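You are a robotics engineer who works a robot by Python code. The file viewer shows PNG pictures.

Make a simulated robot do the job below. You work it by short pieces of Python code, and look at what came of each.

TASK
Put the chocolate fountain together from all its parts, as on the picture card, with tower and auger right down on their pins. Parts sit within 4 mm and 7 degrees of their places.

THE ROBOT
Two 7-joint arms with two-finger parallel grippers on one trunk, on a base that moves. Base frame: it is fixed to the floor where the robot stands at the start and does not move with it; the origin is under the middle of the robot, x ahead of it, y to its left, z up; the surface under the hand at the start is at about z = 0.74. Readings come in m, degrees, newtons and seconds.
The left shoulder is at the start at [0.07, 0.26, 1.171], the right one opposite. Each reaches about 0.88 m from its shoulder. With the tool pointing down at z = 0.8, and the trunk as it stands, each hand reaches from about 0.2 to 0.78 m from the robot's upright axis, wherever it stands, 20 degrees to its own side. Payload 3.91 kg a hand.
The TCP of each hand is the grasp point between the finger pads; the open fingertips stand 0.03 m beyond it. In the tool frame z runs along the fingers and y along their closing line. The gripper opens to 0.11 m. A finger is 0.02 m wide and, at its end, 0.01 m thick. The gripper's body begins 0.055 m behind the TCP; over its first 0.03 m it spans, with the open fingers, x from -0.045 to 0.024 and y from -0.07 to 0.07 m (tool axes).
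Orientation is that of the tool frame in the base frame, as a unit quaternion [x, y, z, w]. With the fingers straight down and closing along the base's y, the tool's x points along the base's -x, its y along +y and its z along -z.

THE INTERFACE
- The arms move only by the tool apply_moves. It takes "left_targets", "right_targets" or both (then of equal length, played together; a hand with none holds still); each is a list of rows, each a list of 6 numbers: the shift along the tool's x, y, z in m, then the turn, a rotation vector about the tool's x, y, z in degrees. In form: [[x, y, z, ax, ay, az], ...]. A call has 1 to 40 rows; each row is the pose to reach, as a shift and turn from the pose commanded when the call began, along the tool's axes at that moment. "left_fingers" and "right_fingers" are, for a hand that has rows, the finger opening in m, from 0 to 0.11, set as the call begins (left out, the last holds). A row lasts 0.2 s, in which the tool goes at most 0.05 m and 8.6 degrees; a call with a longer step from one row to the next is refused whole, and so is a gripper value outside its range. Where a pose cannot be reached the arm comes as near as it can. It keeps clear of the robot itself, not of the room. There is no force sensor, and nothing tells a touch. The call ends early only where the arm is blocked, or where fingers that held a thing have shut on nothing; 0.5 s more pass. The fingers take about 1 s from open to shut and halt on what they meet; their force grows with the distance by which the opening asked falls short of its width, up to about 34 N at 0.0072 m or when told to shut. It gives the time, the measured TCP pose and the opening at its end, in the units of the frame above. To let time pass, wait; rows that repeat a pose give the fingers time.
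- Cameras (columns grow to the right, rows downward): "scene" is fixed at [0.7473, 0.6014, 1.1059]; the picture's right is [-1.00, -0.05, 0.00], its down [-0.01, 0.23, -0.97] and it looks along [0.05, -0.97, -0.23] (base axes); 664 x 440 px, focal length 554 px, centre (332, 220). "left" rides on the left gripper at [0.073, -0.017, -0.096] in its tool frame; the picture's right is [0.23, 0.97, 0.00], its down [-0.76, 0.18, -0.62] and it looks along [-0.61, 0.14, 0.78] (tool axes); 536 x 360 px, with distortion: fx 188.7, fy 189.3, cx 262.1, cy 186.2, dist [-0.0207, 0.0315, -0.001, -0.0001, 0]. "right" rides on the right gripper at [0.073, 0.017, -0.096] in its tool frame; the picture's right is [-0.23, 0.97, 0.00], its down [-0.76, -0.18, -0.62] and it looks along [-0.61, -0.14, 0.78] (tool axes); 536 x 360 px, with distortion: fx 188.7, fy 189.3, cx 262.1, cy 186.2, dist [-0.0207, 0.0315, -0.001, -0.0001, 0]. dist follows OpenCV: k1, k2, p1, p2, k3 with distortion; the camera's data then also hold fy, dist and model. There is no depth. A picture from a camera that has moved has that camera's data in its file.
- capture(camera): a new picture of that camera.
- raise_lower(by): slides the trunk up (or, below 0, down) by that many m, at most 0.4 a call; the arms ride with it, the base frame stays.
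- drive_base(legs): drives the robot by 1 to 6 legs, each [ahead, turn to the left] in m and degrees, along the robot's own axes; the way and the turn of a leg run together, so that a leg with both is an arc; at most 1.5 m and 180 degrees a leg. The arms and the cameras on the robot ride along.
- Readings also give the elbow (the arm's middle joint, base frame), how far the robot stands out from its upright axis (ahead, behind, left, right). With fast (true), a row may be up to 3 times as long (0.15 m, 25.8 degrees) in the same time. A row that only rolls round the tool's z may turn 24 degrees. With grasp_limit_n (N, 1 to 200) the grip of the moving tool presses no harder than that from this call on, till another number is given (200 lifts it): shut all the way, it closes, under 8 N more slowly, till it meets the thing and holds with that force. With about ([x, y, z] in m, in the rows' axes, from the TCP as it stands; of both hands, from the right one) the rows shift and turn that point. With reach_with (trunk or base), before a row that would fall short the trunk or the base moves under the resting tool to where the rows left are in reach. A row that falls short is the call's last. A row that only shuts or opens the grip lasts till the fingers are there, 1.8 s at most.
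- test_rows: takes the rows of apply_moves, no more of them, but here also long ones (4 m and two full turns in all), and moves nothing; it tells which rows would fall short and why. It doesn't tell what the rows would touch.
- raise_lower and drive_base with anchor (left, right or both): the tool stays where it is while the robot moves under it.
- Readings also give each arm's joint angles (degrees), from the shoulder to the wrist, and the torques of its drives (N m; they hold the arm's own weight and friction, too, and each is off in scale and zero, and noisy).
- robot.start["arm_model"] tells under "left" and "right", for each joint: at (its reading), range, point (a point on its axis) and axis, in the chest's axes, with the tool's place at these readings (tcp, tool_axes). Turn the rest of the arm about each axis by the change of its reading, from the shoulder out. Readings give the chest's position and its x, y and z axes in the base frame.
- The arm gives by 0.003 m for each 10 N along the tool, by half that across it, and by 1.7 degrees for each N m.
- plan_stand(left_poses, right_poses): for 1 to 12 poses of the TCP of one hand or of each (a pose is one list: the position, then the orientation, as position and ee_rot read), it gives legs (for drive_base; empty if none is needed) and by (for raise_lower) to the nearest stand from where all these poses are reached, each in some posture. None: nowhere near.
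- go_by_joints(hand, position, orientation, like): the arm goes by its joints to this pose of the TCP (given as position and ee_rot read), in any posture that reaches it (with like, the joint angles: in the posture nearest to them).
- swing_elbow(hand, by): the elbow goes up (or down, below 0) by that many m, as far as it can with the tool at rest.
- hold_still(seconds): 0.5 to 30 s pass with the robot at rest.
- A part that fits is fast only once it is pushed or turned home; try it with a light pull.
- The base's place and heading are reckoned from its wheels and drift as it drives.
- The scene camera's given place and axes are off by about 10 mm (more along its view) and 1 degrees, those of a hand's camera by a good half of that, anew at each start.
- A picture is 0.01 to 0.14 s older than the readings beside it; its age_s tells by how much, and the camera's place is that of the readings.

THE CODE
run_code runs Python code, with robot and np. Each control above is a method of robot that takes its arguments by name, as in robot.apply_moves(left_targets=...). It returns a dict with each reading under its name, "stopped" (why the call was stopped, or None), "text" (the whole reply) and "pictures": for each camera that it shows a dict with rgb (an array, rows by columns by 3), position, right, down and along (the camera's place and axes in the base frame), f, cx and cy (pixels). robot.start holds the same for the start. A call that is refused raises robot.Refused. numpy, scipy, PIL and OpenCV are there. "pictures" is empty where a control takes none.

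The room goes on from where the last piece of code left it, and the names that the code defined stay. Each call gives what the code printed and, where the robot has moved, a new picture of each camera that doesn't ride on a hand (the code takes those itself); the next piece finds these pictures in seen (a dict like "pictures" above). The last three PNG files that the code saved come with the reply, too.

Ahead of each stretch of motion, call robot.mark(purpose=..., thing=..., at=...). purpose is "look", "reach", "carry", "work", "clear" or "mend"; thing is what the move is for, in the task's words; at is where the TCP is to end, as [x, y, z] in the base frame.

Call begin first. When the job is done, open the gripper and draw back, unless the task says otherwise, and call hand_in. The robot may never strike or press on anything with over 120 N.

Request:
begin()

```text
The code runs in /workdir/runs/start0.
t: 0.0
left_position: [0.5011, 0.0054, 1.1454]
left_ee_rot: [0.0, 1.0, -0.001, 0.0]
left_opening: 0.1099
left_joint angles: [142.3, -5.9, -128.4, 88.2, -45.5, 53.3, -172.4]
left_joint torques: [14.95, 4.69, 3.84, -8.32, -0.02, -0.07, -0.29]
left_elbow: [0.313, 0.1964, 1.4549]
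right_position: [0.4584, -0.4375, 1.1048]
right_ee_rot: [0.0, 1.0, 0.0, 0.0]
right_opening: 0.11
right_joint angles: [-25.2, 138.5, 23.2, 108.0, -63.6, 36.6, 137.8]
right_joint torques: [13.46, 10.56, 6.33, -4.98, -0.01, -0.01, -0.04]
right_elbow: [0.2191, -0.5024, 1.4215]
trunk travel left (down, up): [-0.681, 0.259]
robot x, y, heading: [-0.0047, 0.0012, -0.0]
stands out: [0.548, 0.284, 0.323, 0.585]
chest position: [-0.0007, 0.0009, 1.1713]
chest axes: [[1.0, 0.0, -0.0002], [0.0, 1.0, 0.0002], [0.0002, -0.0002, 1.0]]
at 0 s; pictures: scene
```

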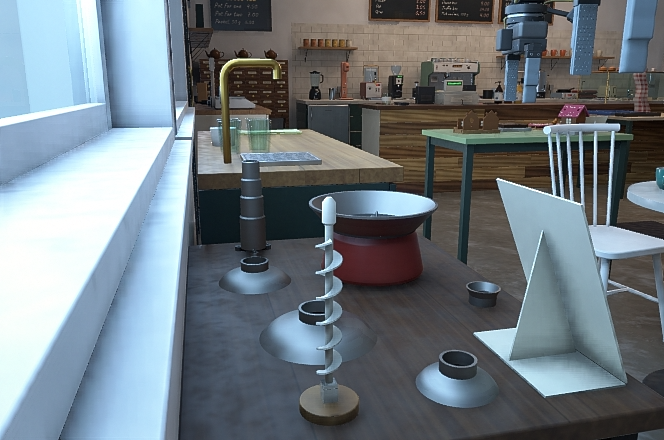

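```python
from PIL import Image
import cv2, json
def save(p,name,scale=1):
    im=Image.fromarray(p['rgb'])
    if scale!=1: im=im.resize((int(im.width*scale),int(im.height*scale)),Image.LANCZOS)
    im.save(name)
print(robot.start.keys())
print(robot.start['arm_model'])
S0=robot.start['pictures']['scene']
print({k:v for k,v in S0.items() if k!='rgb'})
L0=robot.capture(camera='left'); R0=robot.capture(camera='right')
print(L0['text'])
L0=L0['pictures']['left']; R0=R0['pictures']['right']
print({k:v for k,v in L0.items() if k!='rgb'})
save(S0,'s0.png',2);save(L0,'l0.png',2);save(R0,'r0.png',2)
```

```text
dict_keys(['stopped', 'text', 't', 'left_position', 'left_ee_rot', 'left_opening', 'left_joint angles', 'left_joint torques', 'left_elbow', 'right_position', 'right_ee_rot', 'right_opening', 'right_joint angles', 'right_joint torques', 'right_elbow', 'trunk travel left (down, up)', 'robot x, y, heading', 'stands out', 'chest position', 'chest axes', 'pictures', 'arm_model'])
{'left': {'at': [142.33, -5.91, -128.41, 88.19, -45.52, 53.25, -172.37], 'range': [[-66.0, 170.0], [-23.0, 147.0], [-147.0, 147.0], [2.0, 144.0], [-84.0, 84.0], [-115.0, 115.0], [-172.0, 172.0]], 'point': [[0.0698, 0.188, 0.0], [0.0698, 0.2604, 0.0], [0.1388, 0.2487, 0.0894], [0.3135, 0.1973, 0.2843], [0.439, 0.0133, 0.2121], [0.5005, 0.005, 0.1657], [0.5005, 0.0049, 0.1107]], 'axis': [[0.0, -1.0, 0.0002], [-0.7917, 0.0001, 0.6109], [-0.6077, 0.1027, -0.7875], [0.6594, 0.6178, -0.4283], [-0.5934, 0.0781, -0.8011], [0.1328, 0.9911, -0.0017], [0.0006, 0.0017, 1.0]], 'slides': [False, False, False, False, False, False, False], 'tcp': [0.5004, 0.0047, -0.0243], 'tool_axes': [[-1.0, 0.0, 0.0006], [0.0, 1.0, -0.0017], [-0.0006, -0.0017, -1.0]]}, 'right': {'at': [-25.24, 138.45, 23.21, 108.01, -63.6, 36.55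, 137.83], 'range': [[-66.0, 170.0], [-23.0, 147.0], [-147.0, 147.0], [2.0, 144.0], [-84.0, 84.0], [-115.0, 115.0], [-172.0, 172.0]], 'point': [[0.0698, -0.1875, 0.0001], [0.0698, -0.2599, 0.0001], [0.106, -0.3352, 0.077], [0.2198, -0.5017, 0.2516], [0.4234, -0.4058, 0.1872], [0.4576, -0.4368, 0.1249], [0.4576, -0.4368, 0.0699]], 'axis': [[0.0, -1.0, 0.0002], [-0.9046, 0.0001, 0.4262], [0.319, -0.6631, 0.6772], [-0.0966, 0.688, 0.7193], [0.5948, -0.5395, 0.5959], [0.6718, 0.7407, -0.0001], [0.0003, -0.0004, -1.0]], 'slides': [False, False, False, False, False, False, False], 'tcp': [0.4577, -0.4369, -0.0651], 'tool_axes': [[-1.0, 0.0006, -0.0003], [0.0006, 1.0, -0.0004], [0.0003, -0.0004, -1.0]]}}
{'position': array([0.7473, 0.6014, 1.1059]), 'right': array([-0.9988, -0.0486,  0.    ]), 'down': array([-0.0113,  0.2315, -0.9728]), 'along': array([ 0.0473, -0.9716, -0.2318]), 'f': 554.3, 'cx': 332.0, 'cy': 220.0, 'age_s': 0.028}
taken
{'position': array([ 0.4293, -0.0122,  1.2412]), 'right': array([-2.289e-01,  9.734e-01, -9.000e-04]), 'down': array([0.7629, 0.18  , 0.6208]), 'along': array([ 0.6045,  0.1414, -0.784 ]), 'f': 188.7, 'cx': 262.1, 'cy': 186.2, 'fy': 189.3, 'dist': array([-0.0207,  0.0315, -0.001 , -0.0001,  0.    ]), 'model': 'radial', 'age_s': 0.024}
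at 0 s; pictures: s0.png, l0.png, r0.png
```

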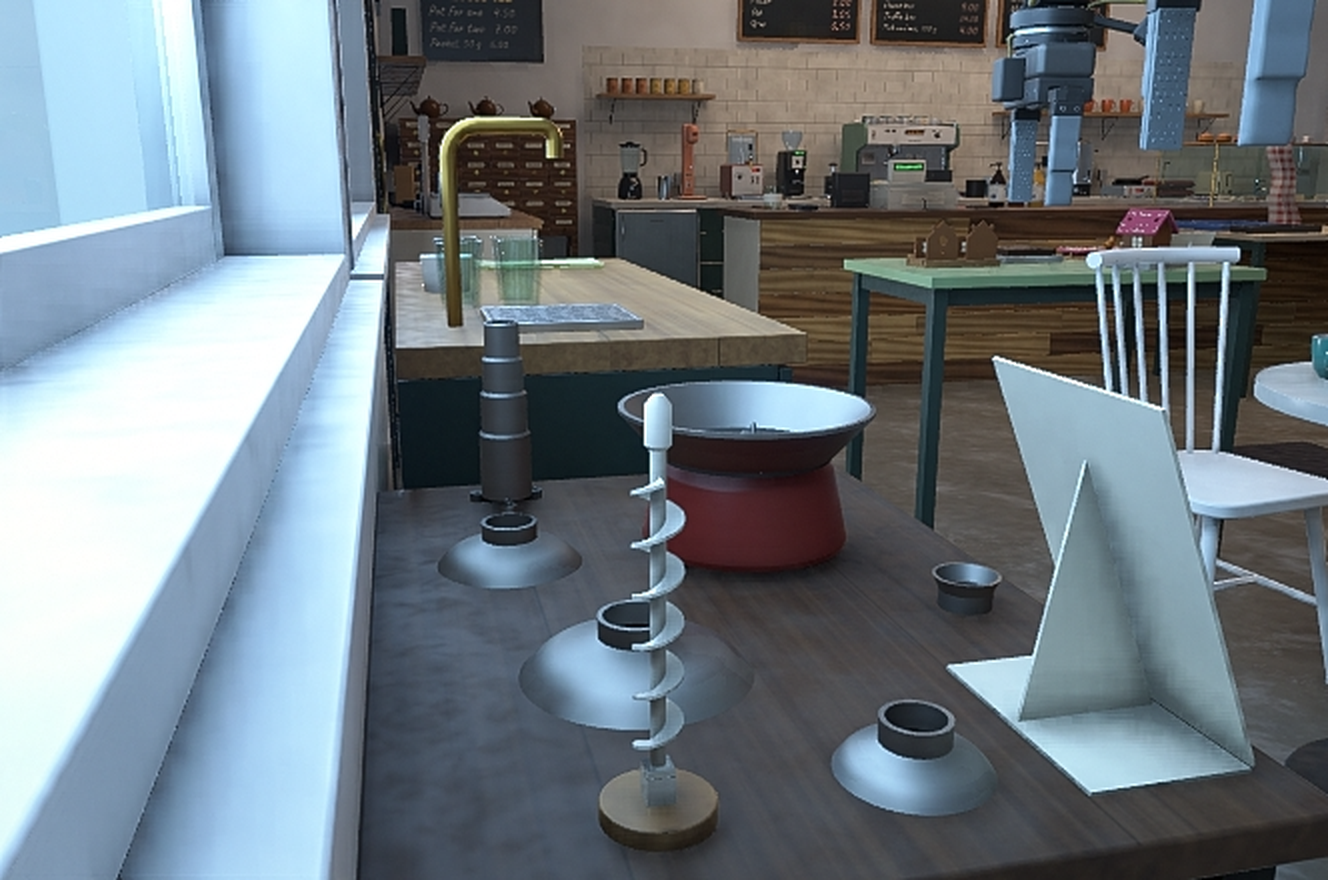

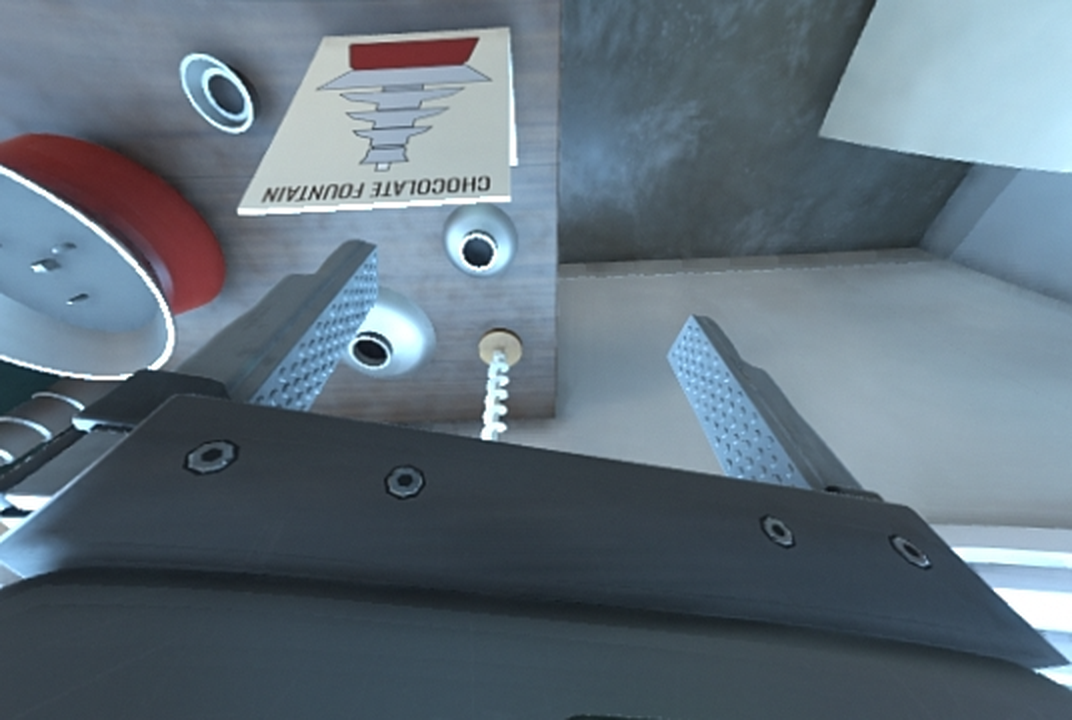

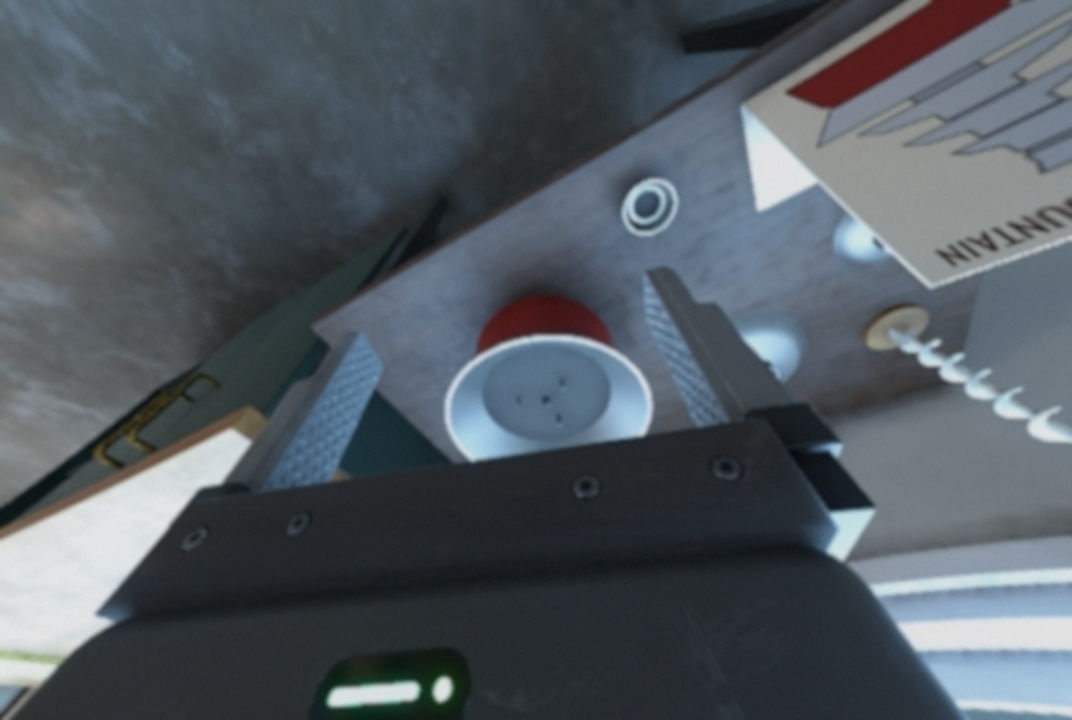

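```python
def crop(p,box,s,name,rot=False):
    im=Image.fromarray(p['rgb']).crop(box)
    im=im.resize((im.width*s,im.height*s),Image.BICUBIC)
    if rot: im=im.rotate(180)
    im.save(name)
src=np.float32([[254.5,99.5],[119,105],[162.5,18.5],[254,14]])
dst=np.float32([[0,0],[700,0],[700,900],[0,900]])
H=cv2.getPerspectiveTransform(src,dst)
Image.fromarray(cv2.warpPerspective(L0['rgb'],H,(700,900),flags=cv2.INTER_CUBIC)).save('card.png')
crop(S0,(200,145,450,310),5,'a.png')
crop(S0,(240,270,520,440),5,'b.png')
```

```text
at 0 s; pictures: card.png, a.png, b.png
```

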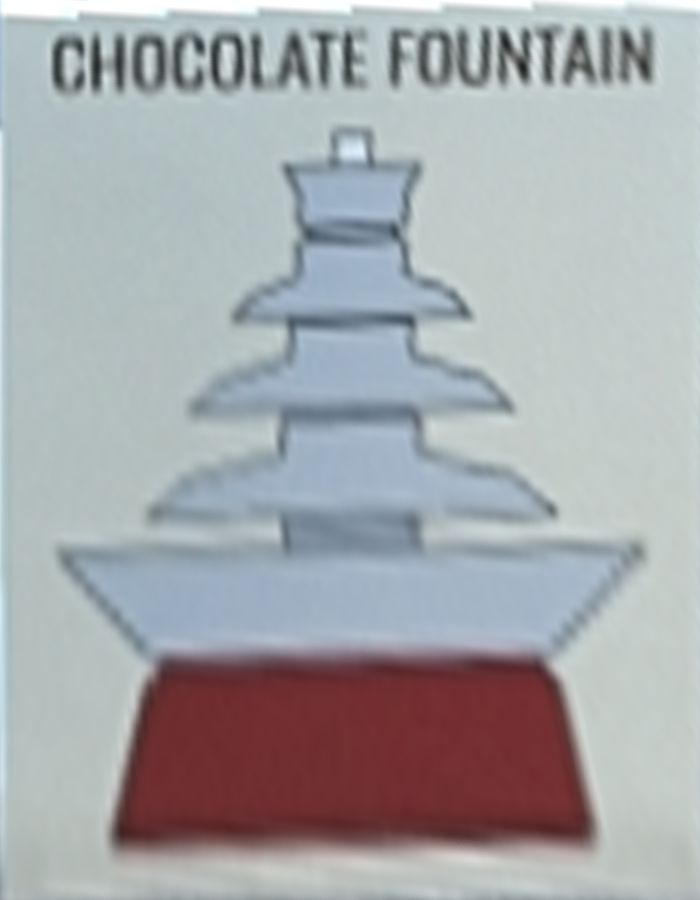

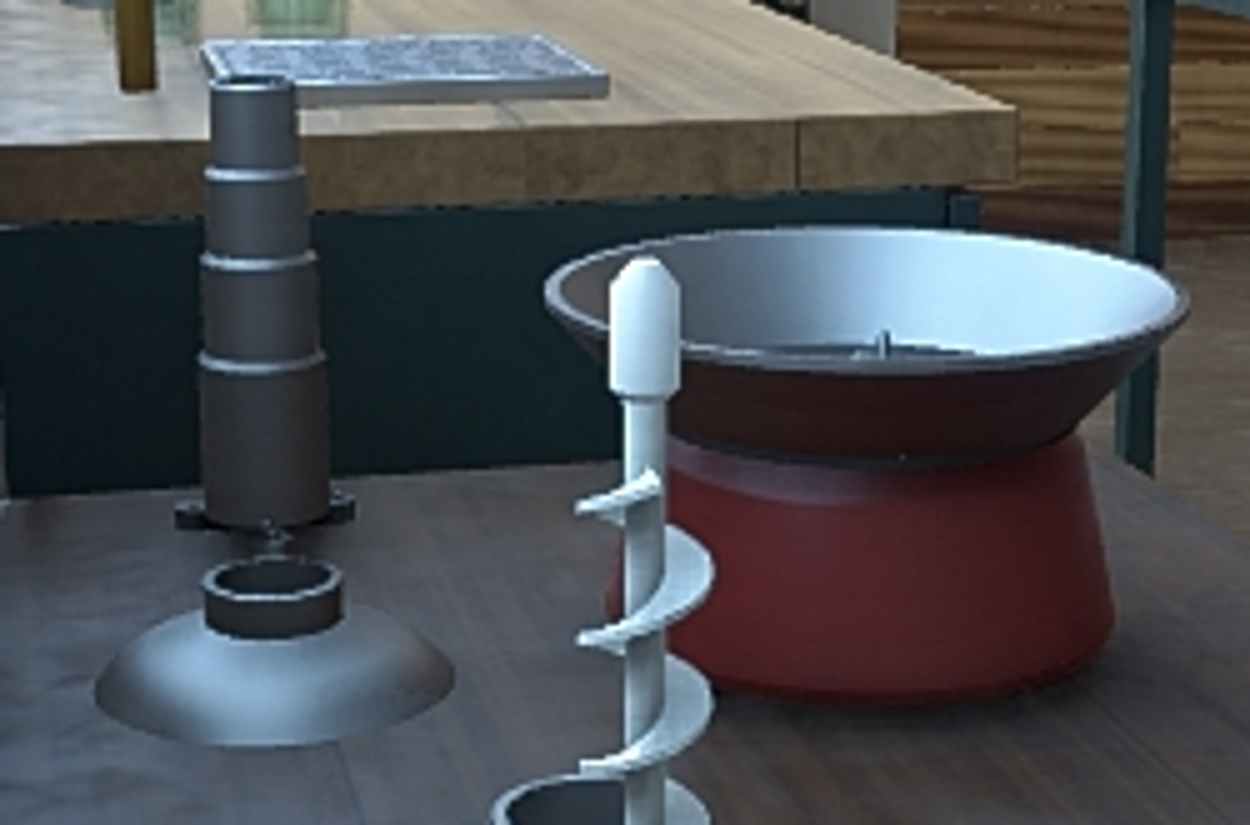

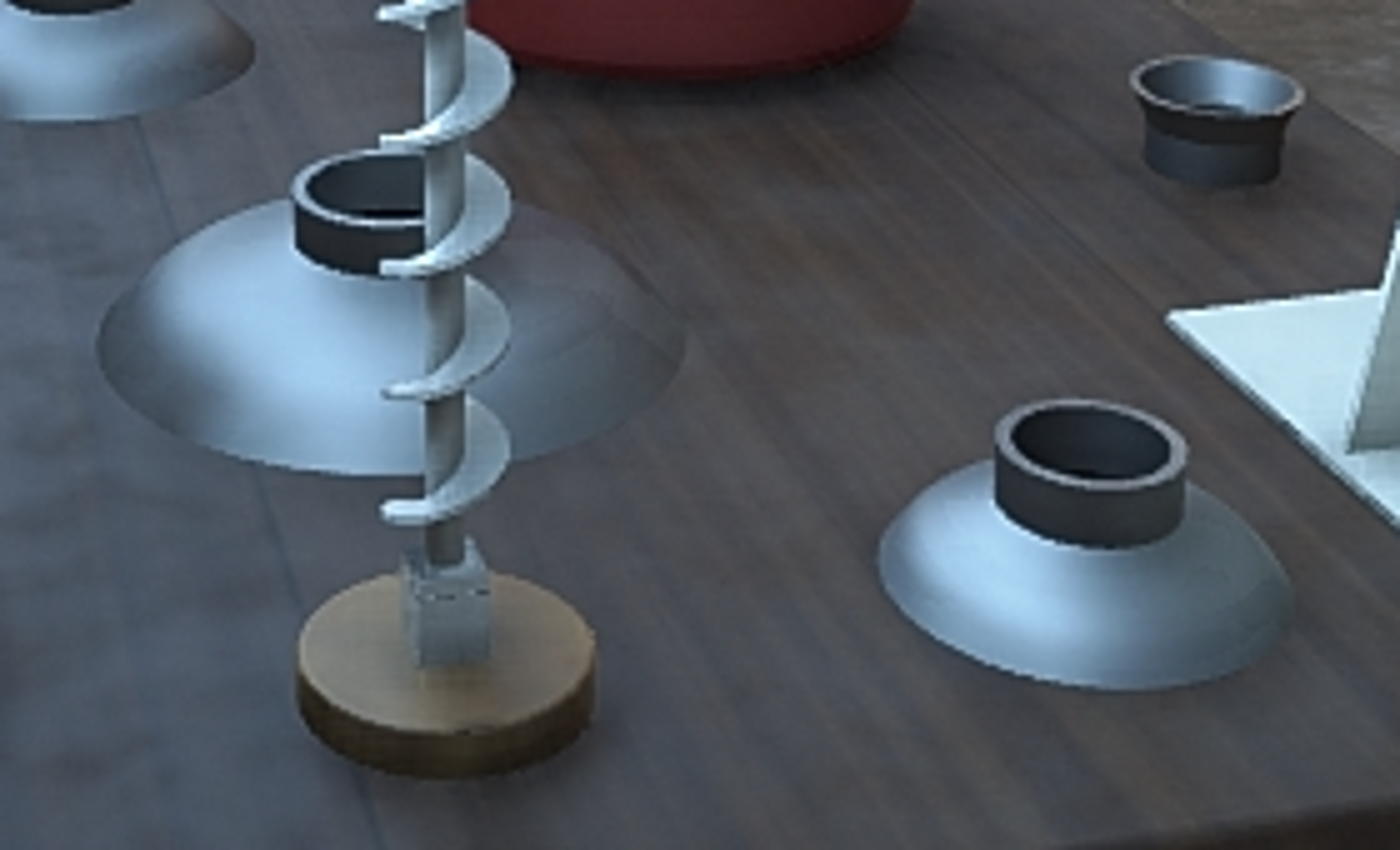

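```python
from scipy.spatial.transform import Rotation as Rot
from scipy.optimize import least_squares
def camR(p): 
    R=np.stack([p['right'],p['down'],p['along']],1)
    u,s,vt=np.linalg.svd(R); return u@vt
def Kof(p): return np.array([[p['f'],0,p['cx']],[0,p.get('fy',p['f']),p['cy']],[0,0,1.]])
def ray(p,u,v):
    d=p.get('dist',np.zeros(5))
    xy=cv2.undistortPointsIter(np.array([[[u,v]]],float),Kof(p),np.array(d,float),None,None,(3,100,1e-9))[0,0]
    r=camR(p)@np.array([xy[0],xy[1],1.]); return r/np.linalg.norm(r)
def onz(p,u,v,z):
    r=ray(p,u,v); return p['position']+r*(z-p['position'][2])/r[2]
def proj(p,X):
    X=np.atleast_2d(np.array(X,float)); c=(X-p['position'])@camR(p)
    x=c[:,0]/c[:,2]; y=c[:,1]/c[:,2]
    k1,k2,p1,p2,k3=p.get('dist',np.zeros(5)); r2=x*x+y*y
    k=1+k1*r2+k2*r2*r2+k3*r2**3
    xd=x*k+2*p1*x*y+p2*(r2+2*x*x); yd=y*k+p1*(r2+2*y*y)+2*p2*x*y
    return np.stack([p['f']*xd+p['cx'],p.get('fy',p['f'])*yd+p['cy']],1)
def tri(obs):
    A=np.zeros((3,3));b=np.zeros(3)
    for p,u,v in obs:
        r=ray(p,u,v);M=np.eye(3)-np.outer(r,r);A+=M;b+=M@p['position']
    X=np.linalg.solve(A,b)
    return X,[np.round(proj(p,X)[0]-[u,v],1) for p,u,v in obs]
np.set_printoptions(precision=4,suppress=True,linewidth=150)
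print('small top',tri([(S0,458,358.7),(L0,239,125)]))
print('large top',tri([(S0,318.5,307.5),(L0,185.5,175)]))
print('crown top',tri([(S0,483.5,287.5),(L0,108,46),(R0,325,103.5)]))
print('stand top',tri([(S0,329.3,400.5),(L0,250.3,173.5),(R0,448.5,164.5)]))
print('bowl rim',tri([(S0,373.5,205),(R0,274.5,201)]))
print('pin',tri([(L0,20,133),(R0,273,200)]))
print('auger top',tri([(S0,329,197),(R0,535,217)]))
for n,(u,v,z) in dict(tower=(253,247,.74),mid=(255,281,.74),card1=(474,333,.74),card2=(545,397,.74),card3=(627,385,.74),tab1=(190,245,.74),tab2=(180,440,.74),tab3=(421,237,.74),tab4=(660,402,.74)).items():
    print(n,onz(S0,u,v,z))
crop(L0,(0,60,140,260),6,'a.png',True)
crop(R0,(210,130,340,250),8,'b.png',True)
crop(S0,(225,150,285,265),10,'c.png')
```

```text
small top (array([ 0.6168, -0.0314,  0.7776]), [array([4.4, 2.4]), array([-1.2,  2.1])])
large top (array([ 0.7997, -0.1623,  0.7859]), [array([3.2, 3.1]), array([-0.9,  2. ])])
crown top (array([ 0.5266, -0.3127,  0.7678]), [array([2. , 1.9]), array([-2.1,  3.6]), array([ 0.7, -1.9])])
stand top (array([0.7772, 0.0235, 0.7476]), [array([1.2, 3.5]), array([-2.1,  1.8]), array([ 2.1, -1.7])])
bowl rim (array([ 0.7085, -0.4656,  0.8733]), [array([4.6, 4.7]), array([0. , 5.3])])
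pin (array([ 0.7119, -0.4689,  0.8471]), [array([ 0.1, -0.2]), array([0. , 0.2])])
auger top (array([ 0.7681, -0.013 ,  0.9704]), [array([11. , 13.6]), array([ 5. , 11.7])])
tower [ 0.9951 -0.6482  0.74  ]
mid [ 0.9469 -0.413   0.74  ]
card1 [ 0.5679 -0.1956  0.74  ]
card2 [ 0.5179 -0.0168  0.74  ]
card3 [ 0.4051 -0.0503  0.74  ]
tab1 [ 1.149  -0.6579  0.74  ]
tab2 [0.9348 0.0883 0.74  ]
tab3 [ 0.5887 -0.7585  0.74  ]
tab4 [ 0.3839 -0.0122  0.74  ]
at 0 s; pictures: a.png, b.png, c.png
```

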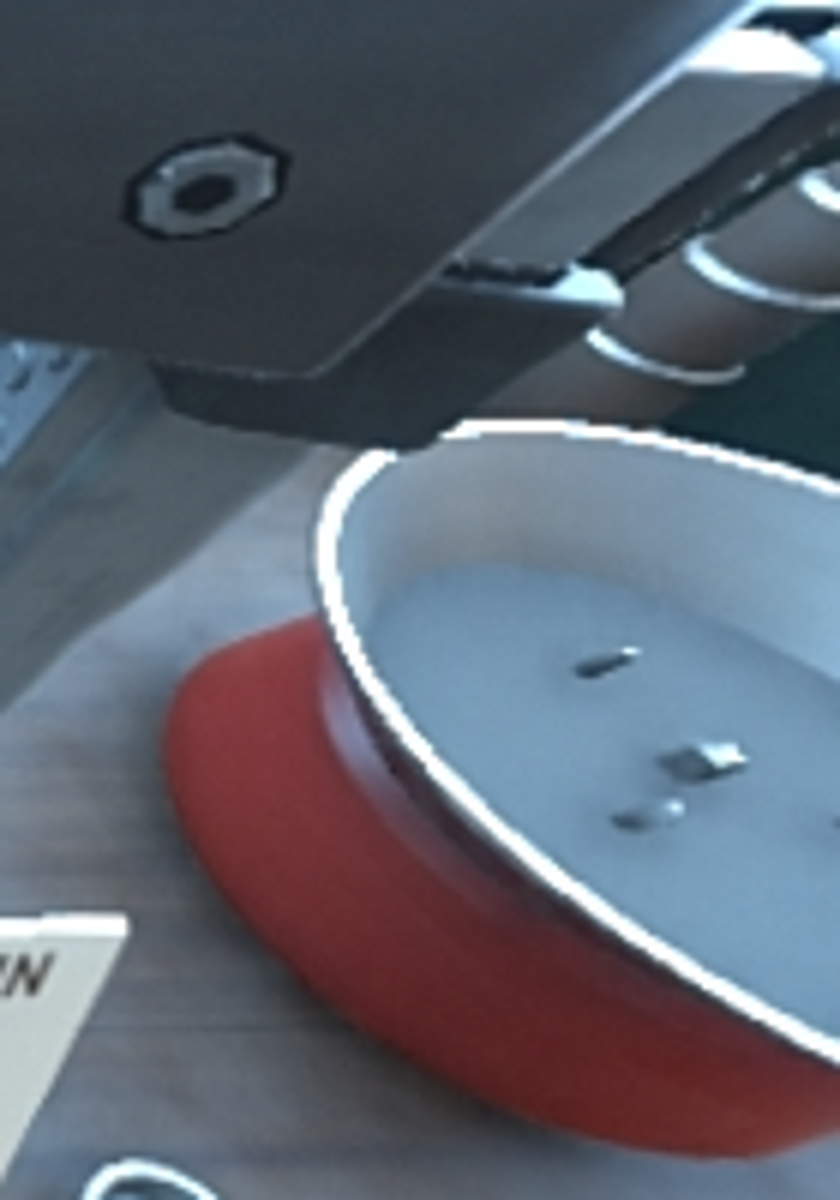

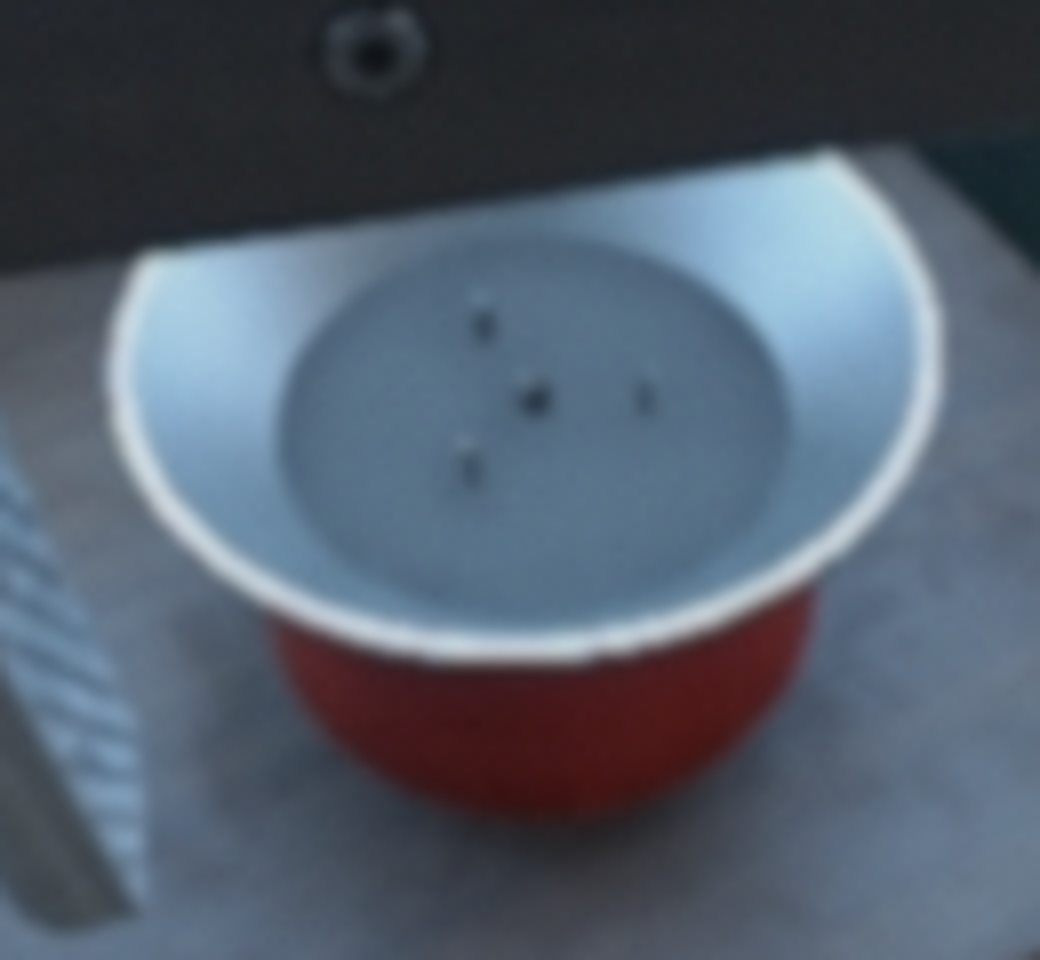

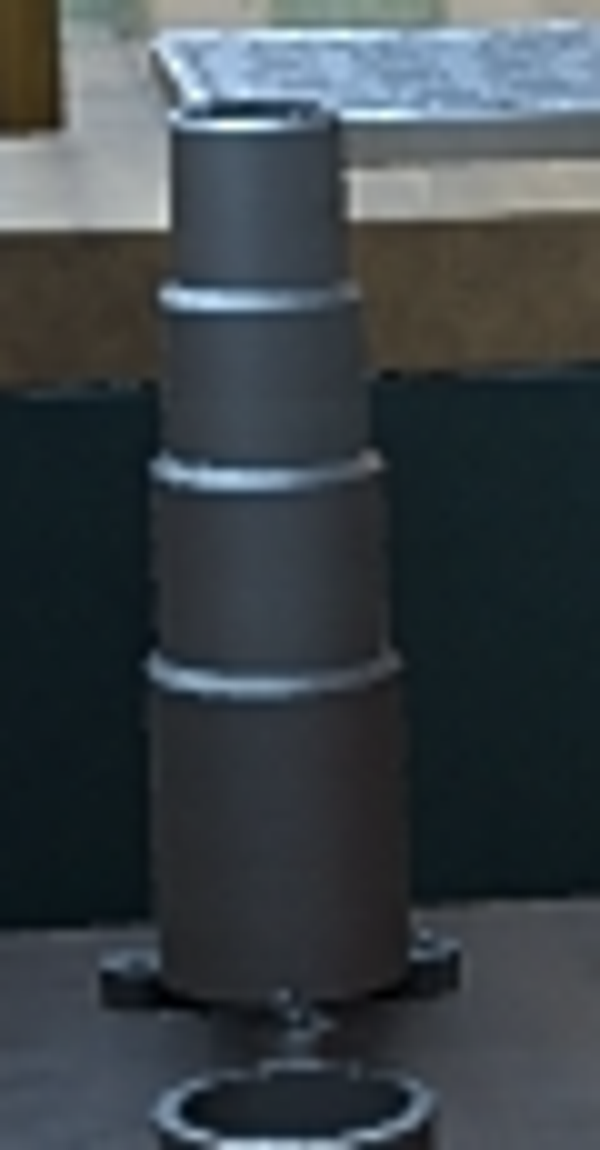

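```python
print('front edge R', onz(R0,157,163,.74), onz(R0,300,74,.74), onz(R0,415,2,.74))
print('left edge L', onz(L0,280,5,.74), onz(L0,278,207,.74), 'back', onz(L0,215,211,.74))
print('right edge R', onz(R0,222,226,.74))
print('table leg foot R', onz(R0,342,22,0))
print('card top', tri([(S0,498,179),(L0,119,105.5),(R0,465,143)]), tri([(S0,582,204),(L0,254.5,100)]))
print('chair seat', onz(S0,600,255,.45), onz(S0,560,232,.45),'chair top',onz(S0,580,128,.9),'round',onz(S0,630,192,.74))
print('counter', onz(R0,215,100,0),onz(R0,120,205,.9),onz(S0,403,166,.9),onz(S0,198,175,.9))
print('wall/floor L', onz(L0,282,132,0), onz(L0,460,124,0))
print('white thing L', onz(L0,410,68,.74))
crop(S0,(480,0,664,130),7,'a.png')
crop(S0,(0,0,260,440),3,'b.png')
q=[0,1,0,0]
r=robot.plan_stand(left_poses=[[0.777,0.02,0.98]+q,[0.80,-0.16,0.8]+q,[0.617,-0.03,0.8]+q,[0.71,-0.468,1.1]+q],right_poses=[[0.995,-0.648,0.94]+q,[0.947,-0.413,0.8]+q,[0.71,-0.468,1.1]+q,[0.527,-0.313,0.78]+q])
print(r['text'])
```

```text
front edge R [ 0.5946 -0.7783  0.74  ] [ 0.467  -0.3577  0.74  ] [ 0.4113 -0.1574  0.74  ]
left edge L [0.3781 0.0106 0.74  ] [0.8978 0.1582 0.74  ] back [ 0.9731 -0.0681  0.74  ]
right edge R [ 0.8968 -0.6957  0.74  ]
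table leg foot R [ 0.4318 -0.04    0.    ]
card top (array([ 0.5497, -0.1898,  0.9747]), [array([-0.5,  3.6]), array([-4.8,  2.3]), array([ 5.7, -2.9])]) (array([ 0.4977, -0.0088,  0.9806]), [array([3.5, 1. ]), array([-1.6,  2.5])])
chair seat [-0.2288 -1.592   0.45  ] [-0.1964 -1.958   0.45  ] chair top [-0.4172 -2.4196  0.9   ] round [-0.2326 -1.4209  0.74  ]
counter [ 0.6162 -0.7651  0.    ] [ 0.6008 -0.7955  0.9   ] [ 0.6278 -0.9019  0.9   ] [ 1.1376 -0.7172  0.9   ]
wall/floor L [0.896  0.2363 0.    ] [0.5853 1.3566 0.    ]
white thing L [0.4107 0.3249 0.74  ]
legs: [[0.0, -45.0], [0.5303, 0.0], [0.0, 45.0]]
by: 0.1
at 0 s; pictures: scene, a.png, b.png
```

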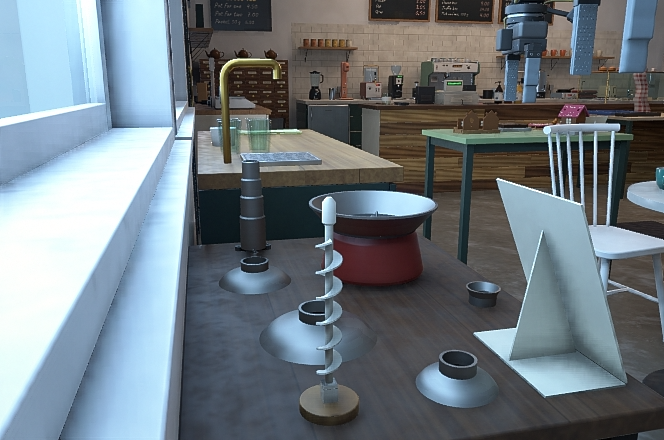

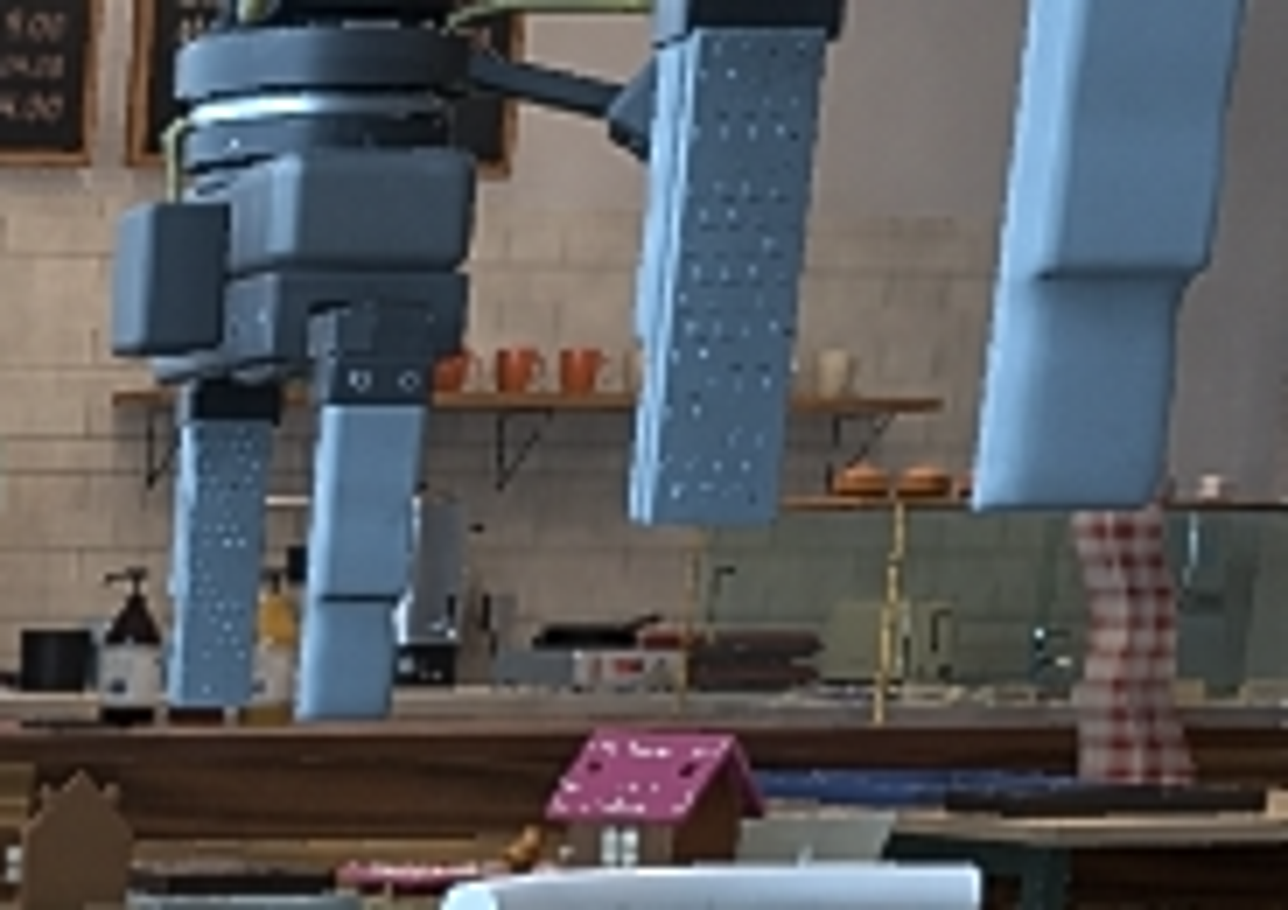

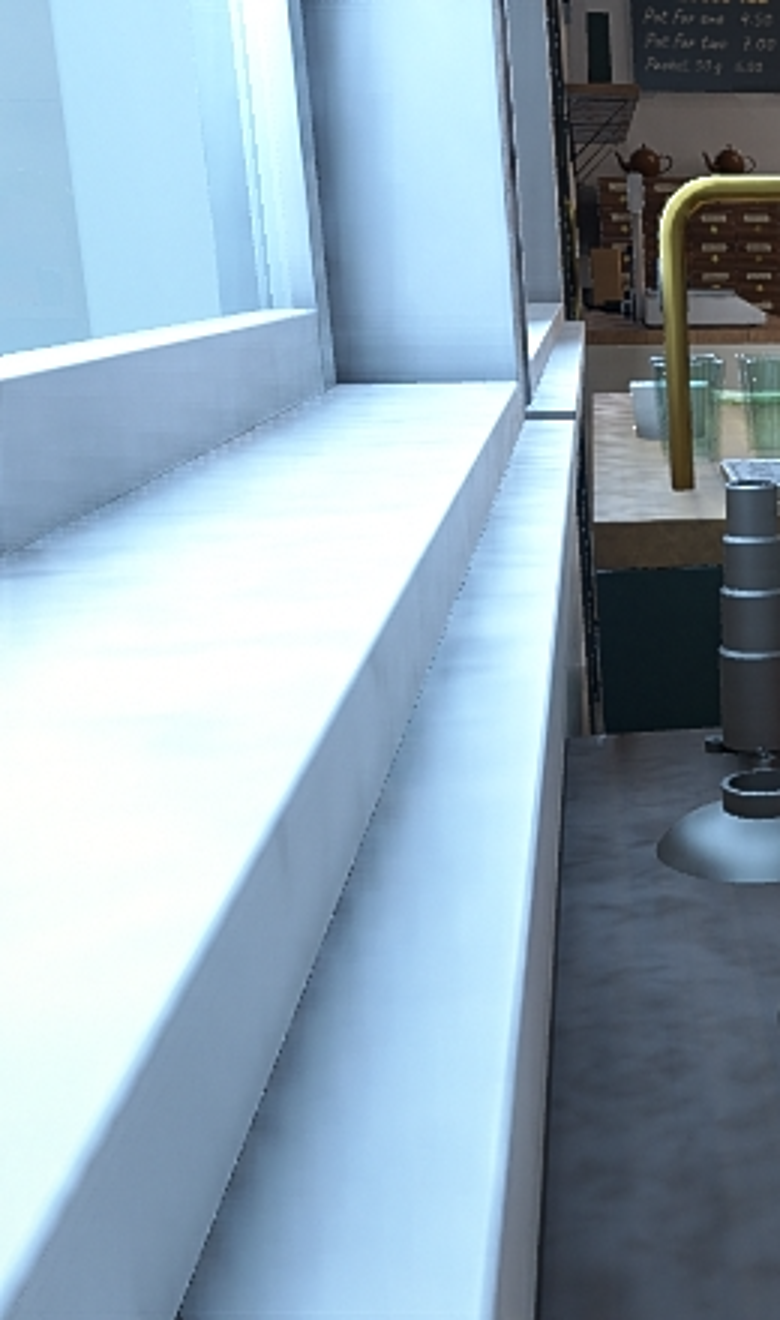

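```python
def rvm(v): return Rot.from_rotvec(np.radians(v)).as_matrix()
def corr(p,d):
    R=camR(p); q=dict(p); q['position']=p['position']+R@np.array(d[:3]); R2=R@rvm(d[3:6])
    q['right'],q['down'],q['along']=R2.T; return q
st=robot.start
def pose(r,h): return np.array(r[h+'_position']),Rot.from_quat(r[h+'_ee_rot']).as_matrix()
for h,p in (('left',L0),('right',R0)):
    P,R=pose(st,h); print(R.T@(p['position']-P), (R.T@camR(p)).T)
def grid(p,box,s,name,pts=None,step=10,gamma=1):
    x0,y0,x1,y1=box
    im=p['rgb'][y0:y1,x0:x1]
    if gamma!=1: im=(255*(im/255.)**gamma).astype(np.uint8)
    im=cv2.resize(im,None,fx=s,fy=s,interpolation=cv2.INTER_CUBIC).copy()
    for x in range(-(-x0//step)*step,x1,step):
        X=int((x-x0+.5)*s); cv2.line(im,(X,0),(X,8),(255,255,0),1); cv2.putText(im,str(x),(X-12,20),0,0.4,(255,255,0),1)
    for y in range(-(-y0//step)*step,y1,step):
        Y=int((y-y0+.5)*s); cv2.line(im,(0,Y),(8,Y),(255,255,0),1); cv2.putText(im,str(y),(10,Y+4),0,0.4,(255,255,0),1)
        for x in range(-(-x0//step)*step,x1,step): cv2.circle(im,(int((x-x0+.5)*s),Y),1,(255,255,0),-1)
    if pts is not None:
        for P,c in pts:
            for u,v in P:
                if np.isfinite(u+v) and abs(u)<1e4 and abs(v)<1e4: cv2.circle(im,(int(round((u-x0+.5)*s-.5)),int(round((v-y0+.5)*s-.5))),1,c,-1)
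    if name: Image.fromarray(im).save(name)
    return im
grid(L0,(160,95,280,225),8,'a.png')
grid(S0,(290,340,370,435),11,'b.png',gamma=.8)
grid(R0,(300,70,536,240),5,'c.png')
```

```text
[ 0.0718 -0.0178 -0.0958] [[ 0.2289  0.9734 -0.001 ]
 [-0.763   0.1788 -0.6212]
 [-0.6045  0.143   0.7837]]
[ 0.0722  0.0163 -0.0957] [[-0.2271  0.9739  0.0007]
 [-0.7607 -0.177  -0.6245]
 [-0.608  -0.1424  0.781 ]]
at 0 s; pictures: a.png, b.png, c.png
```

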